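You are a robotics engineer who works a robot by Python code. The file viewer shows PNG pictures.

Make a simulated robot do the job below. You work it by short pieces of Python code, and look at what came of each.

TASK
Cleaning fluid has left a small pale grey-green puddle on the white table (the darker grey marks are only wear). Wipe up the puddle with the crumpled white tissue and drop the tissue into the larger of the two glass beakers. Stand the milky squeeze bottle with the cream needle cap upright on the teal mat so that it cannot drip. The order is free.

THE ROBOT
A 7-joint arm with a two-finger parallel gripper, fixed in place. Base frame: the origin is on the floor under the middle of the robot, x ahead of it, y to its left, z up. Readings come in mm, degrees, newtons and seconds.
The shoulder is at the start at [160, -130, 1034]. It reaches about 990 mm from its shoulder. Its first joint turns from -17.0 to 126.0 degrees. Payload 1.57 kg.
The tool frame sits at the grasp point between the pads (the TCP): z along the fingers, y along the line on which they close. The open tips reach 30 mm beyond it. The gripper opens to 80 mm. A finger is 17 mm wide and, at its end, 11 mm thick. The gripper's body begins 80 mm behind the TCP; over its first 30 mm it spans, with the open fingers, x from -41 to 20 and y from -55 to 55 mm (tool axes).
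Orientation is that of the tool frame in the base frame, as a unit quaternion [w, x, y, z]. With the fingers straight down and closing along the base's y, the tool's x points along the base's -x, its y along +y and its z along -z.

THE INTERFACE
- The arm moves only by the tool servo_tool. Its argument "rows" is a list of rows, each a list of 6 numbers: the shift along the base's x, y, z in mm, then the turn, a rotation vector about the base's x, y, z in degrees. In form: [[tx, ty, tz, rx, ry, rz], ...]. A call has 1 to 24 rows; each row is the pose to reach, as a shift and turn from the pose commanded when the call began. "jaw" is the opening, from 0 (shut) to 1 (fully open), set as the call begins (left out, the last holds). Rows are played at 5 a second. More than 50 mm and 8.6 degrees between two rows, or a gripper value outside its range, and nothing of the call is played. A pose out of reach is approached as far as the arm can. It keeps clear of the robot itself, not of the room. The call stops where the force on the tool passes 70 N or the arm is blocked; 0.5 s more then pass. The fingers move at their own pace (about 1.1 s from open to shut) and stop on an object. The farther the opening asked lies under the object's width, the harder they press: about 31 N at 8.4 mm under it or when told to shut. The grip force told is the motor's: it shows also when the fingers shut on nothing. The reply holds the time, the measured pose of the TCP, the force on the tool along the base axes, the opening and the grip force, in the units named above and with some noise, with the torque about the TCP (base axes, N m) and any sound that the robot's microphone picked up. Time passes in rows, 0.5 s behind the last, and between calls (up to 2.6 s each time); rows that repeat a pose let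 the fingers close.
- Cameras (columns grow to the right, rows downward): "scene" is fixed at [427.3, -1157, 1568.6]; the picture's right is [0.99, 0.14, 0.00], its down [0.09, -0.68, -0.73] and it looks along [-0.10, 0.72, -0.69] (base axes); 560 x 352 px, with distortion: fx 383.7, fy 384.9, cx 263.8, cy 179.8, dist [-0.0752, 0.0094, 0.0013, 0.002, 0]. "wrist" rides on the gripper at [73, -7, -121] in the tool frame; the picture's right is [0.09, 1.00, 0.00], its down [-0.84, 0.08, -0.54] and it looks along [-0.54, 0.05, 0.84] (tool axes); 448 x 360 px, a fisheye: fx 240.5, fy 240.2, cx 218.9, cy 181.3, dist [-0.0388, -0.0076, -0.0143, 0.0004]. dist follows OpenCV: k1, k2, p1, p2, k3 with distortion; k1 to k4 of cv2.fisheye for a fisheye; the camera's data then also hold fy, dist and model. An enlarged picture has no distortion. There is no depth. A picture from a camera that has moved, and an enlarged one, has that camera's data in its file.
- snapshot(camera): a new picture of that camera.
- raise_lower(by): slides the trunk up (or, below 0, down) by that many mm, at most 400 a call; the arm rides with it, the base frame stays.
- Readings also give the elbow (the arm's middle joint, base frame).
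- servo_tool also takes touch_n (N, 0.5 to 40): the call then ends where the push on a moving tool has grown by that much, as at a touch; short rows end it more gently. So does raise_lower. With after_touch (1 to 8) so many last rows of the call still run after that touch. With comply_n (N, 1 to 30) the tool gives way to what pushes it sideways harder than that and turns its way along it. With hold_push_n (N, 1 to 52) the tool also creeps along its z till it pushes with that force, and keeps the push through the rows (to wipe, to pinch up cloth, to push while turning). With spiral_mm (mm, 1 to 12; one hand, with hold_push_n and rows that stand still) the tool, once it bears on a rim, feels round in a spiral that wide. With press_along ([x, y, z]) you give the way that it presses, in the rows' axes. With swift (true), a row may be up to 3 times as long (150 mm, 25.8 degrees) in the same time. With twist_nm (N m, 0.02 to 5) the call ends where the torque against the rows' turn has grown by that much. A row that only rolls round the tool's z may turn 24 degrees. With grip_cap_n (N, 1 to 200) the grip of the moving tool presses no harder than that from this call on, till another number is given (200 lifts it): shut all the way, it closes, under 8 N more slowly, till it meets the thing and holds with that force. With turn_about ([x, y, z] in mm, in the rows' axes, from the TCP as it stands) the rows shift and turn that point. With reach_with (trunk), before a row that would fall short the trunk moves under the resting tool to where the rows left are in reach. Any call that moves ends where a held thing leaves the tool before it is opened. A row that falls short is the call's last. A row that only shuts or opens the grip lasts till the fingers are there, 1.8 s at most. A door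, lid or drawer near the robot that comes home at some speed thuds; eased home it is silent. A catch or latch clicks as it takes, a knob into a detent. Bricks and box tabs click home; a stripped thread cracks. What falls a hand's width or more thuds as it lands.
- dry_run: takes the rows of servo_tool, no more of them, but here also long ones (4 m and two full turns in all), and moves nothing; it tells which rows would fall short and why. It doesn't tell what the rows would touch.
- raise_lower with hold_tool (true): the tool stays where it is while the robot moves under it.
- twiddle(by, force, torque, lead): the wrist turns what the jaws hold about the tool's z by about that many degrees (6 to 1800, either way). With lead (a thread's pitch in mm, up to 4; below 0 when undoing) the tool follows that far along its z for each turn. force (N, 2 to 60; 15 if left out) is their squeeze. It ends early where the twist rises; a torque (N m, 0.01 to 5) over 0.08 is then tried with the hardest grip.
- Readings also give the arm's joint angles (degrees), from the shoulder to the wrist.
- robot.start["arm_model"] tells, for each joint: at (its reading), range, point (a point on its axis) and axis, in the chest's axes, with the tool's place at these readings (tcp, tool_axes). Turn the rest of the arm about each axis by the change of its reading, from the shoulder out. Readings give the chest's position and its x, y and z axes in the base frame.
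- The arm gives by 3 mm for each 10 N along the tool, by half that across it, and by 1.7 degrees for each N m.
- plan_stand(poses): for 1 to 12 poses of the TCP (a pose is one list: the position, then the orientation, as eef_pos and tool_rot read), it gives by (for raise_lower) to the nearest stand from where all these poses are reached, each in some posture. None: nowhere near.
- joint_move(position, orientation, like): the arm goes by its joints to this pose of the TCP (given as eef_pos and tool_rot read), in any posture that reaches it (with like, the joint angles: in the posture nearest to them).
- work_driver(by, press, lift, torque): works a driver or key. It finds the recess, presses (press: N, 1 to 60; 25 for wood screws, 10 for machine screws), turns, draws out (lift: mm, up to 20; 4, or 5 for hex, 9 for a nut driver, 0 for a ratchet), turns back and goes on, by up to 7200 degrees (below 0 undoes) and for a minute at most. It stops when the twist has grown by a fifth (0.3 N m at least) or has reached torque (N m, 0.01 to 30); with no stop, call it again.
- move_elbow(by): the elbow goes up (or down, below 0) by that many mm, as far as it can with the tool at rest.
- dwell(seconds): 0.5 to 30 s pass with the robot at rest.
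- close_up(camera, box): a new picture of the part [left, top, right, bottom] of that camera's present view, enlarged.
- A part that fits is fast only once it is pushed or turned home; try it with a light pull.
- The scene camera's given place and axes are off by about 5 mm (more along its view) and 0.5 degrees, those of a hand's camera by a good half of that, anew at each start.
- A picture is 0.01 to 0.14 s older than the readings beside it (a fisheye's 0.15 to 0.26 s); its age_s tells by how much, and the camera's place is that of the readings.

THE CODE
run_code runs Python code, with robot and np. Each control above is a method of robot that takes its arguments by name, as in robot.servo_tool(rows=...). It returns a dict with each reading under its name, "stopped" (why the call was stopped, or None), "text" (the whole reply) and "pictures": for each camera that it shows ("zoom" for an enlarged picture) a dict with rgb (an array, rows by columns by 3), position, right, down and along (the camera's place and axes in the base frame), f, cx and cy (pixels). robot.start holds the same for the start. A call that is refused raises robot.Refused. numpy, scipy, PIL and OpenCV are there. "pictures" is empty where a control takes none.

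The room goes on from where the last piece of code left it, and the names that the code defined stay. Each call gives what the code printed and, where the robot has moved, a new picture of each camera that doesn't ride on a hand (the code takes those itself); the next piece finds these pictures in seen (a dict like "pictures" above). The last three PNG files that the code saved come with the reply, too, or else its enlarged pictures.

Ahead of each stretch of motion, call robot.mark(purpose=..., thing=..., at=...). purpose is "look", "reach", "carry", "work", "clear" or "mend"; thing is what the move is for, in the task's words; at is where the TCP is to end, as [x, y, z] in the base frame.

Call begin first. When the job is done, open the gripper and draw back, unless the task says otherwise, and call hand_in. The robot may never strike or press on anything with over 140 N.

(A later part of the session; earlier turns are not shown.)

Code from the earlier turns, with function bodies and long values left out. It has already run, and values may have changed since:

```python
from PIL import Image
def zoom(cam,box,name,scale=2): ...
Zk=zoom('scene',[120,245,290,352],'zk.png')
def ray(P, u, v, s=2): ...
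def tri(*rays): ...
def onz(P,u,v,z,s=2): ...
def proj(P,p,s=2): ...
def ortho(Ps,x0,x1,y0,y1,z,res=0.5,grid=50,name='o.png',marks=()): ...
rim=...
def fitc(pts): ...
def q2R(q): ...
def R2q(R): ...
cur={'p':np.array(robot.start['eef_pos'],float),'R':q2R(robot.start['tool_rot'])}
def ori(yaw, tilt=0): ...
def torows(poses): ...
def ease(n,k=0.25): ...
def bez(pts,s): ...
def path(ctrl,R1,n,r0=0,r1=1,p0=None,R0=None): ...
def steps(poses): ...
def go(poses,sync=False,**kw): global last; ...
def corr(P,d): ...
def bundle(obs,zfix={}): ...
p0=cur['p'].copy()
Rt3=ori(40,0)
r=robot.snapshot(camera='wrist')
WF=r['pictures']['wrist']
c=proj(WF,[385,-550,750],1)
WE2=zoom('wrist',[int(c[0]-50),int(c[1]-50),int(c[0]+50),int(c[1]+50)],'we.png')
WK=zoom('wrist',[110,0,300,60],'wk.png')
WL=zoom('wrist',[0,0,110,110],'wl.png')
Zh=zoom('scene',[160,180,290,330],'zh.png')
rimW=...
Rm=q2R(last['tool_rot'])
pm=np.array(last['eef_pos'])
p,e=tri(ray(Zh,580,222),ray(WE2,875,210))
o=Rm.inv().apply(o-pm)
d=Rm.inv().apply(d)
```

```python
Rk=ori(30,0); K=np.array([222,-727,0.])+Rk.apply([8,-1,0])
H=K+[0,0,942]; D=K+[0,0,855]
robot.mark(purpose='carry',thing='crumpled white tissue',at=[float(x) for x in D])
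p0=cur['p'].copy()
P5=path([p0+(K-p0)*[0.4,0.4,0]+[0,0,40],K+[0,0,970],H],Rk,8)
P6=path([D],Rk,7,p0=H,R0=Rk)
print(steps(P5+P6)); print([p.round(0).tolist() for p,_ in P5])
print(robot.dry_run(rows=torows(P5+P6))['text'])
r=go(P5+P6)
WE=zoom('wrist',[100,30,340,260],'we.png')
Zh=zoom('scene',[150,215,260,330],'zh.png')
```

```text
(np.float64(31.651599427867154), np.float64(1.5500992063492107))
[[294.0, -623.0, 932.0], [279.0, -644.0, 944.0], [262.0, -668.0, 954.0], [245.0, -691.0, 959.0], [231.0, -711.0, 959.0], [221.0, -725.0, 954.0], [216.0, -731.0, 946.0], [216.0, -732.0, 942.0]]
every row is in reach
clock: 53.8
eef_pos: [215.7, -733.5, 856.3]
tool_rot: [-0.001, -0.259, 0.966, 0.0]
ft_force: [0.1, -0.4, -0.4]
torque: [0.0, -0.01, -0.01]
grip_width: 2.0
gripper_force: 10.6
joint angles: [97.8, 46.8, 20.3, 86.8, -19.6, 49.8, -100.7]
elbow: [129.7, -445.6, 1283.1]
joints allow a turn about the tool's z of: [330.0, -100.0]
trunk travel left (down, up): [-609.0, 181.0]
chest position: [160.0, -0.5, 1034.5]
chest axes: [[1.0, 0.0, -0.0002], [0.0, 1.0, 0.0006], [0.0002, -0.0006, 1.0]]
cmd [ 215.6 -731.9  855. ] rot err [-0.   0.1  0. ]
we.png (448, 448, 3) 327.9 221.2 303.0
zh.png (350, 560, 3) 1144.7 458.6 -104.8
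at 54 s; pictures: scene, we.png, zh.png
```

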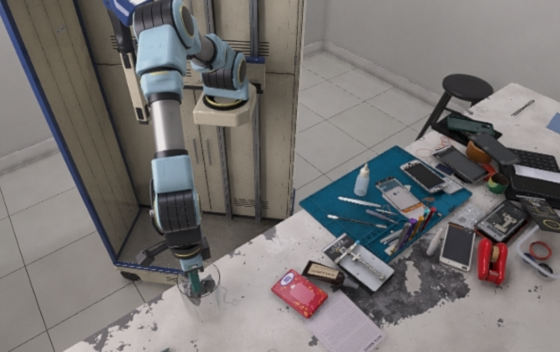

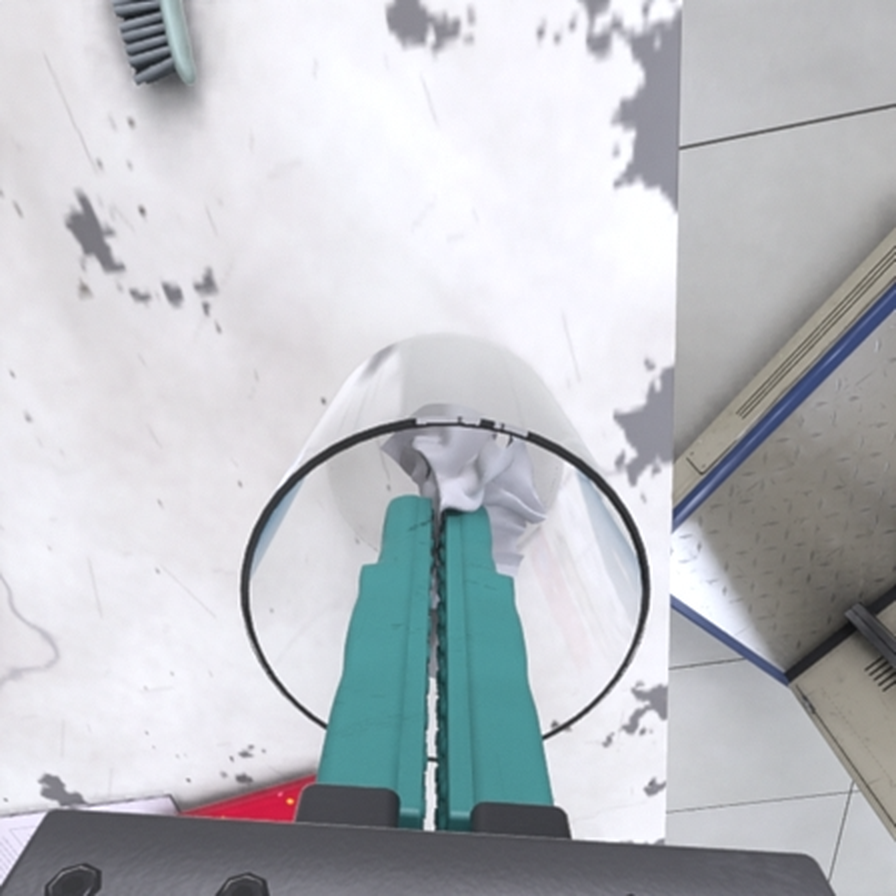

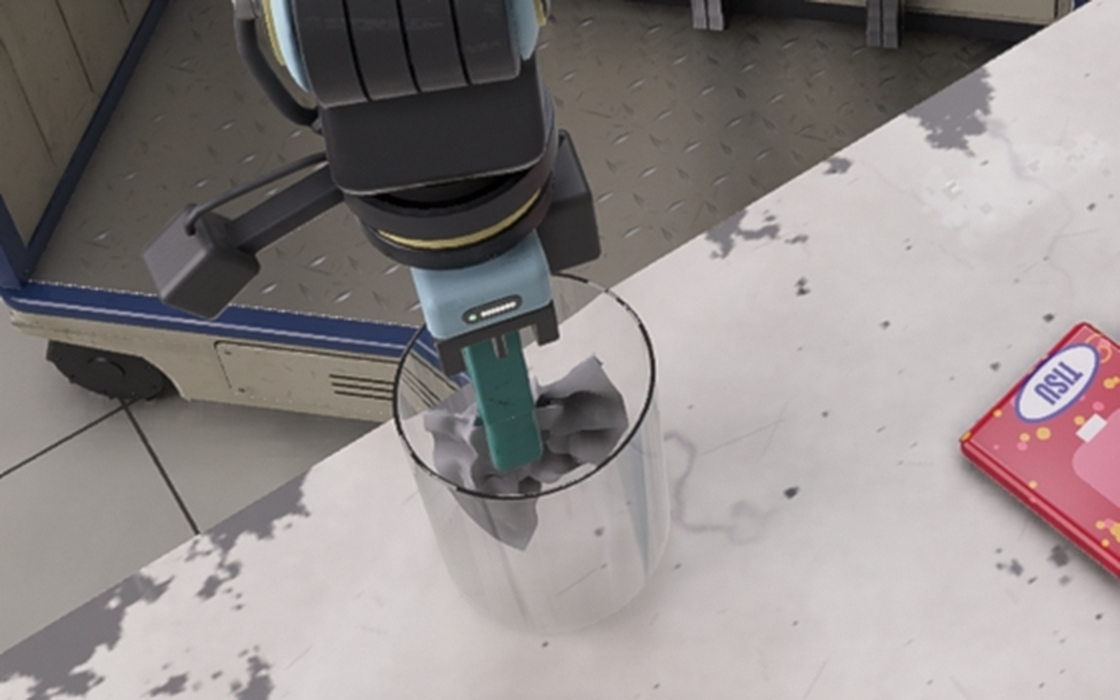

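```python
robot.mark(purpose='clear',thing='crumpled white tissue',at=[float(x) for x in D])
r=go([(cur['p'].copy(),Rk)]*2,jaw=0.36)
WE=zoom('wrist',[100,30,340,260],'we.png')
Zh=zoom('scene',[150,215,260,330],'zh.png')
```

```text
clock: 54.9
eef_pos: [215.7, -733.2, 856.6]
tool_rot: [0.003, -0.26, 0.966, -0.001]
ft_force: [-0.8, 0.0, 0.0]
mean force: [-0.27, 0.01, 0.2]
torque: [-0.02, 0.01, 0.01]
grip_width: 29.3
gripper_force: 0.1
joint angles: [98.1, 46.8, 20.7, 86.8, -19.3, 49.9, -101.1]
elbow: [128.8, -444.1, 1282.8]
joints allow a turn about the tool's z of: [330.0, -100.0]
trunk travel left (down, up): [-609.0, 181.0]
chest position: [160.0, -0.5, 1034.5]
chest axes: [[1.0, 0.0, -0.0002], [0.0, 1.0, 0.0006], [0.0002, -0.0006, 1.0]]
cmd [ 215.6 -731.9  855. ] rot err [-0.  -0.4  0.1]
we.png (448, 448, 3) 327.9 221.2 303.0
zh.png (350, 560, 3) 1144.7 458.6 -104.8
at 55 s; pictures: scene, we.png, zh.png
```

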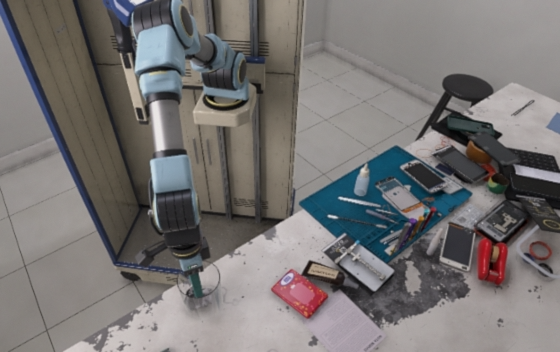

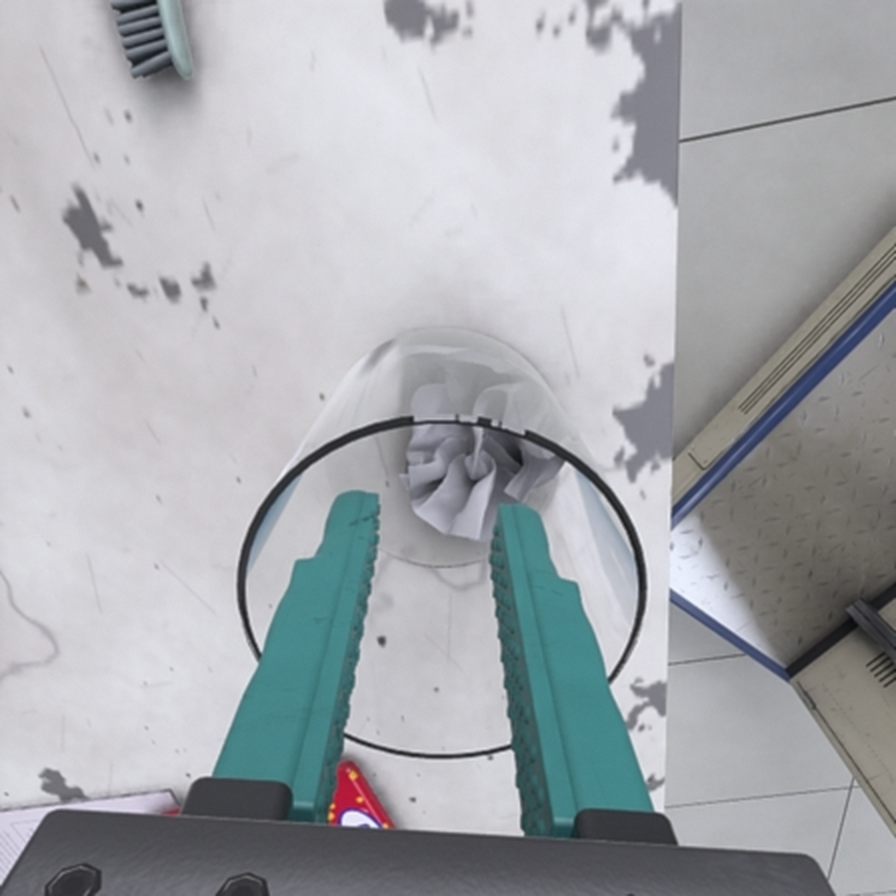

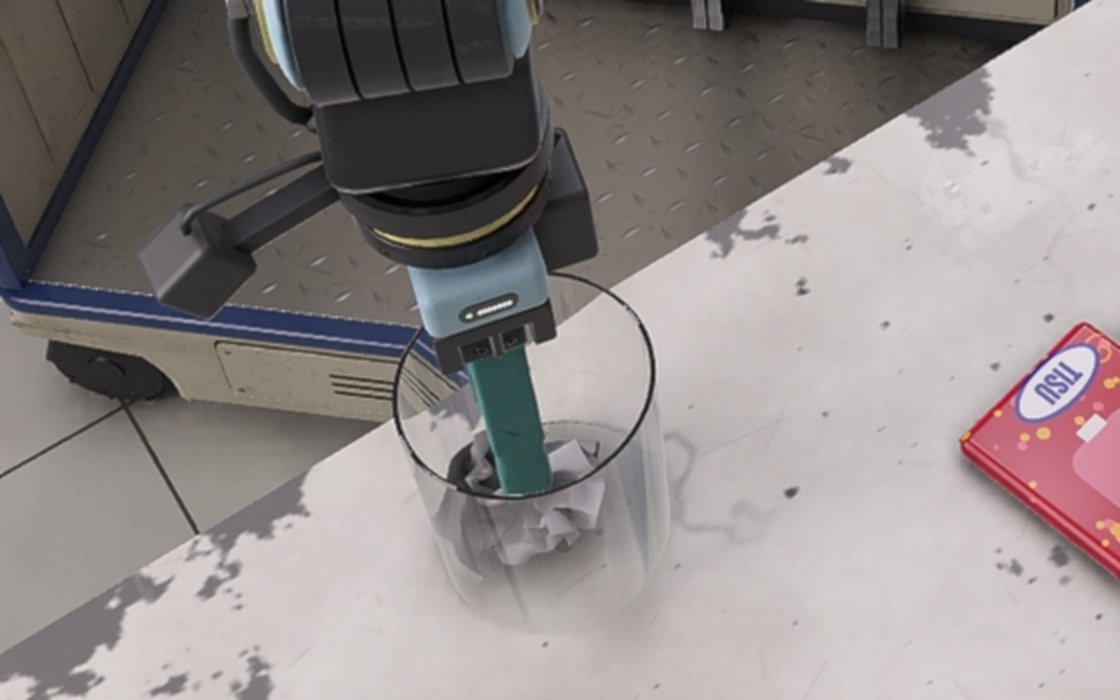

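```python
E=np.array([250,-660,1010.])
robot.mark(purpose='clear',thing='larger glass beaker',at=[float(x) for x in E])
p0=cur['p'].copy()
r=go([(p0+[0,0,dz],Rk) for dz in (8,24,46,70)])
p1=cur['p'].copy()
r=go(path([p1+[0,0,55],E],Rk,6),jaw=1.0)
Zh=zoom('scene',[160,250,250,330],'zh.png')
Zs2=zoom('scene',[245,220,315,268],'zs.png')
Zz=zoom('scene',[260,145,450,305],'zz.png')
```

```text
clock: 56.1
eef_pos: [215.3, -734.4, 925.7]
tool_rot: [0.003, -0.26, 0.966, -0.001]
ft_force: [0.2, 0.4, 1.2]
torque: [0.02, -0.02, -0.03]
grip_width: 29.3
gripper_force: 0.0
joint angles: [99.0, 41.6, 22.3, 84.2, -17.0, 57.5, -102.7]
elbow: [131.9, -421.4, 1312.0]
joints allow a turn about the tool's z of: [320.0, -90.0]
trunk travel left (down, up): [-609.0, 181.0]
chest position: [160.0, -0.5, 1034.4]
chest axes: [[1.0, 0.0, -0.0002], [0.0, 1.0, 0.0006], [0.0002, -0.0006, 1.0]]
cmd [ 215.6 -731.9  925. ] rot err [-0.  -0.4  0.1]
clock: 57.8
eef_pos: [251.4, -659.4, 1011.3]
tool_rot: [0.003, -0.26, 0.966, 0.0]
ft_force: [-0.3, 0.4, 0.3]
torque: [0.01, -0.02, 0.02]
grip_width: 80.1
gripper_force: 0.1
joint angles: [98.7, 27.3, 25.2, 94.5, -12.6, 61.0, -100.0]
elbow: [140.1, -345.1, 1376.3]
joints allow a turn about the tool's z of: [330.0, -90.0]
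trunk travel left (down, up): [-609.0, 181.0]
chest position: [160.0, -0.4, 1034.4]
chest axes: [[1.0, -0.0001, -0.0002], [0.0001, 1.0, 0.0005], [0.0002, -0.0005, 1.0]]
cmd [ 250. -660. 1010.] rot err [ 0.1 -0.3  0.1]
zh.png (350, 560, 3) 1635.1 534.7 -298.9
zs.png (350, 560, 3) 2791.2 162.0 -292.0
zz.png (350, 560, 3) 824.2 79.8 75.9
at 58 s; pictures: scene, zh.png, zs.png, zz.png
```

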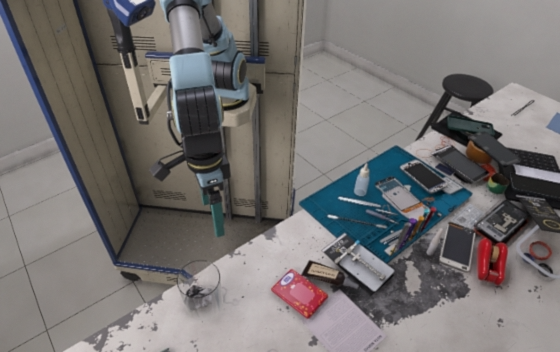

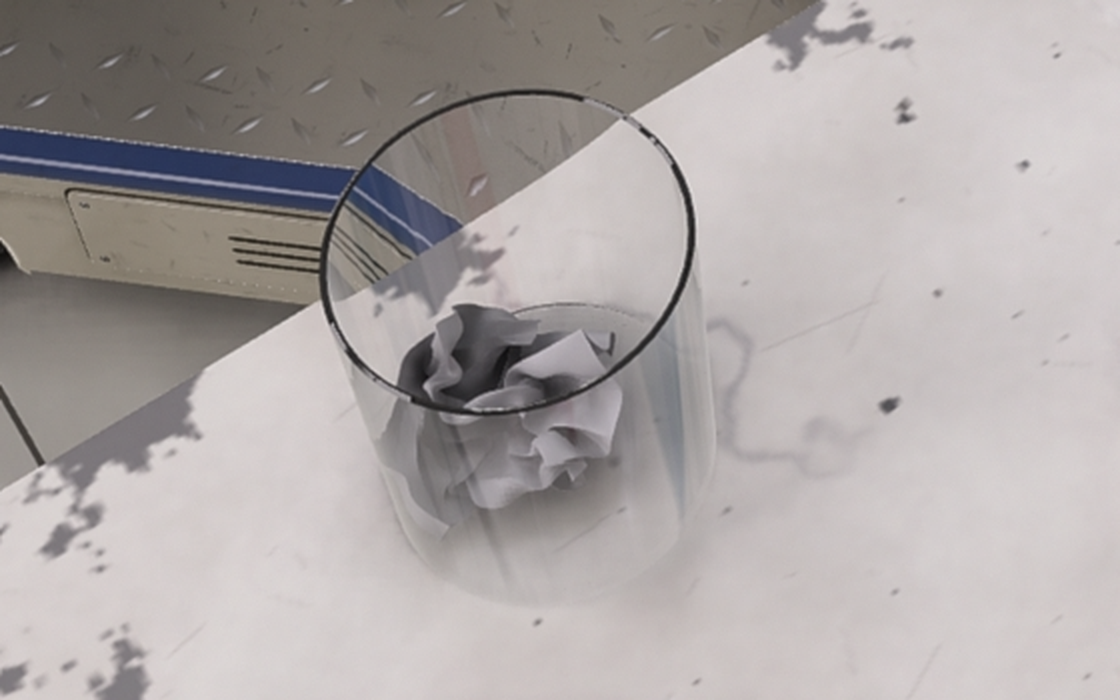

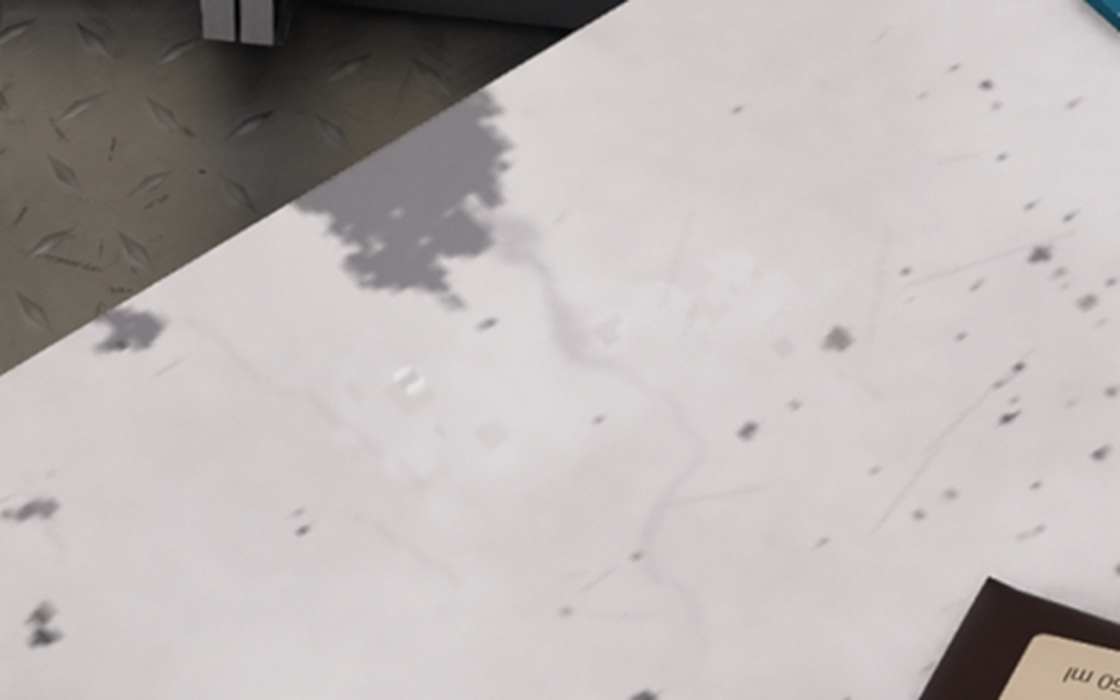

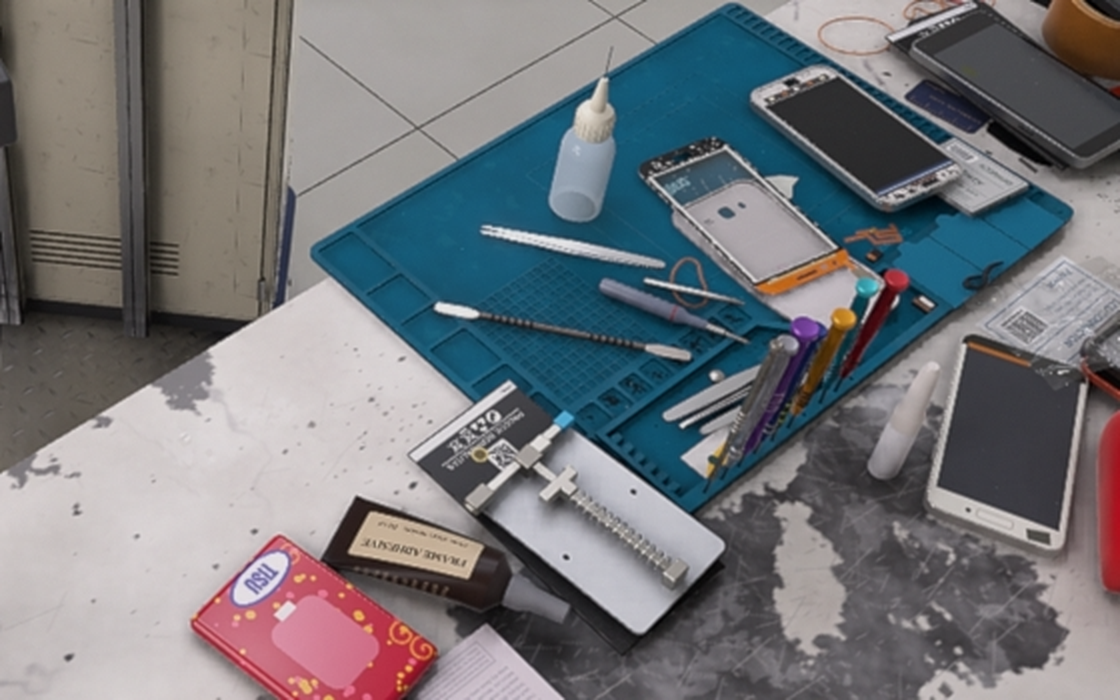

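Request:
hand_in()

```text
Handed in.
```

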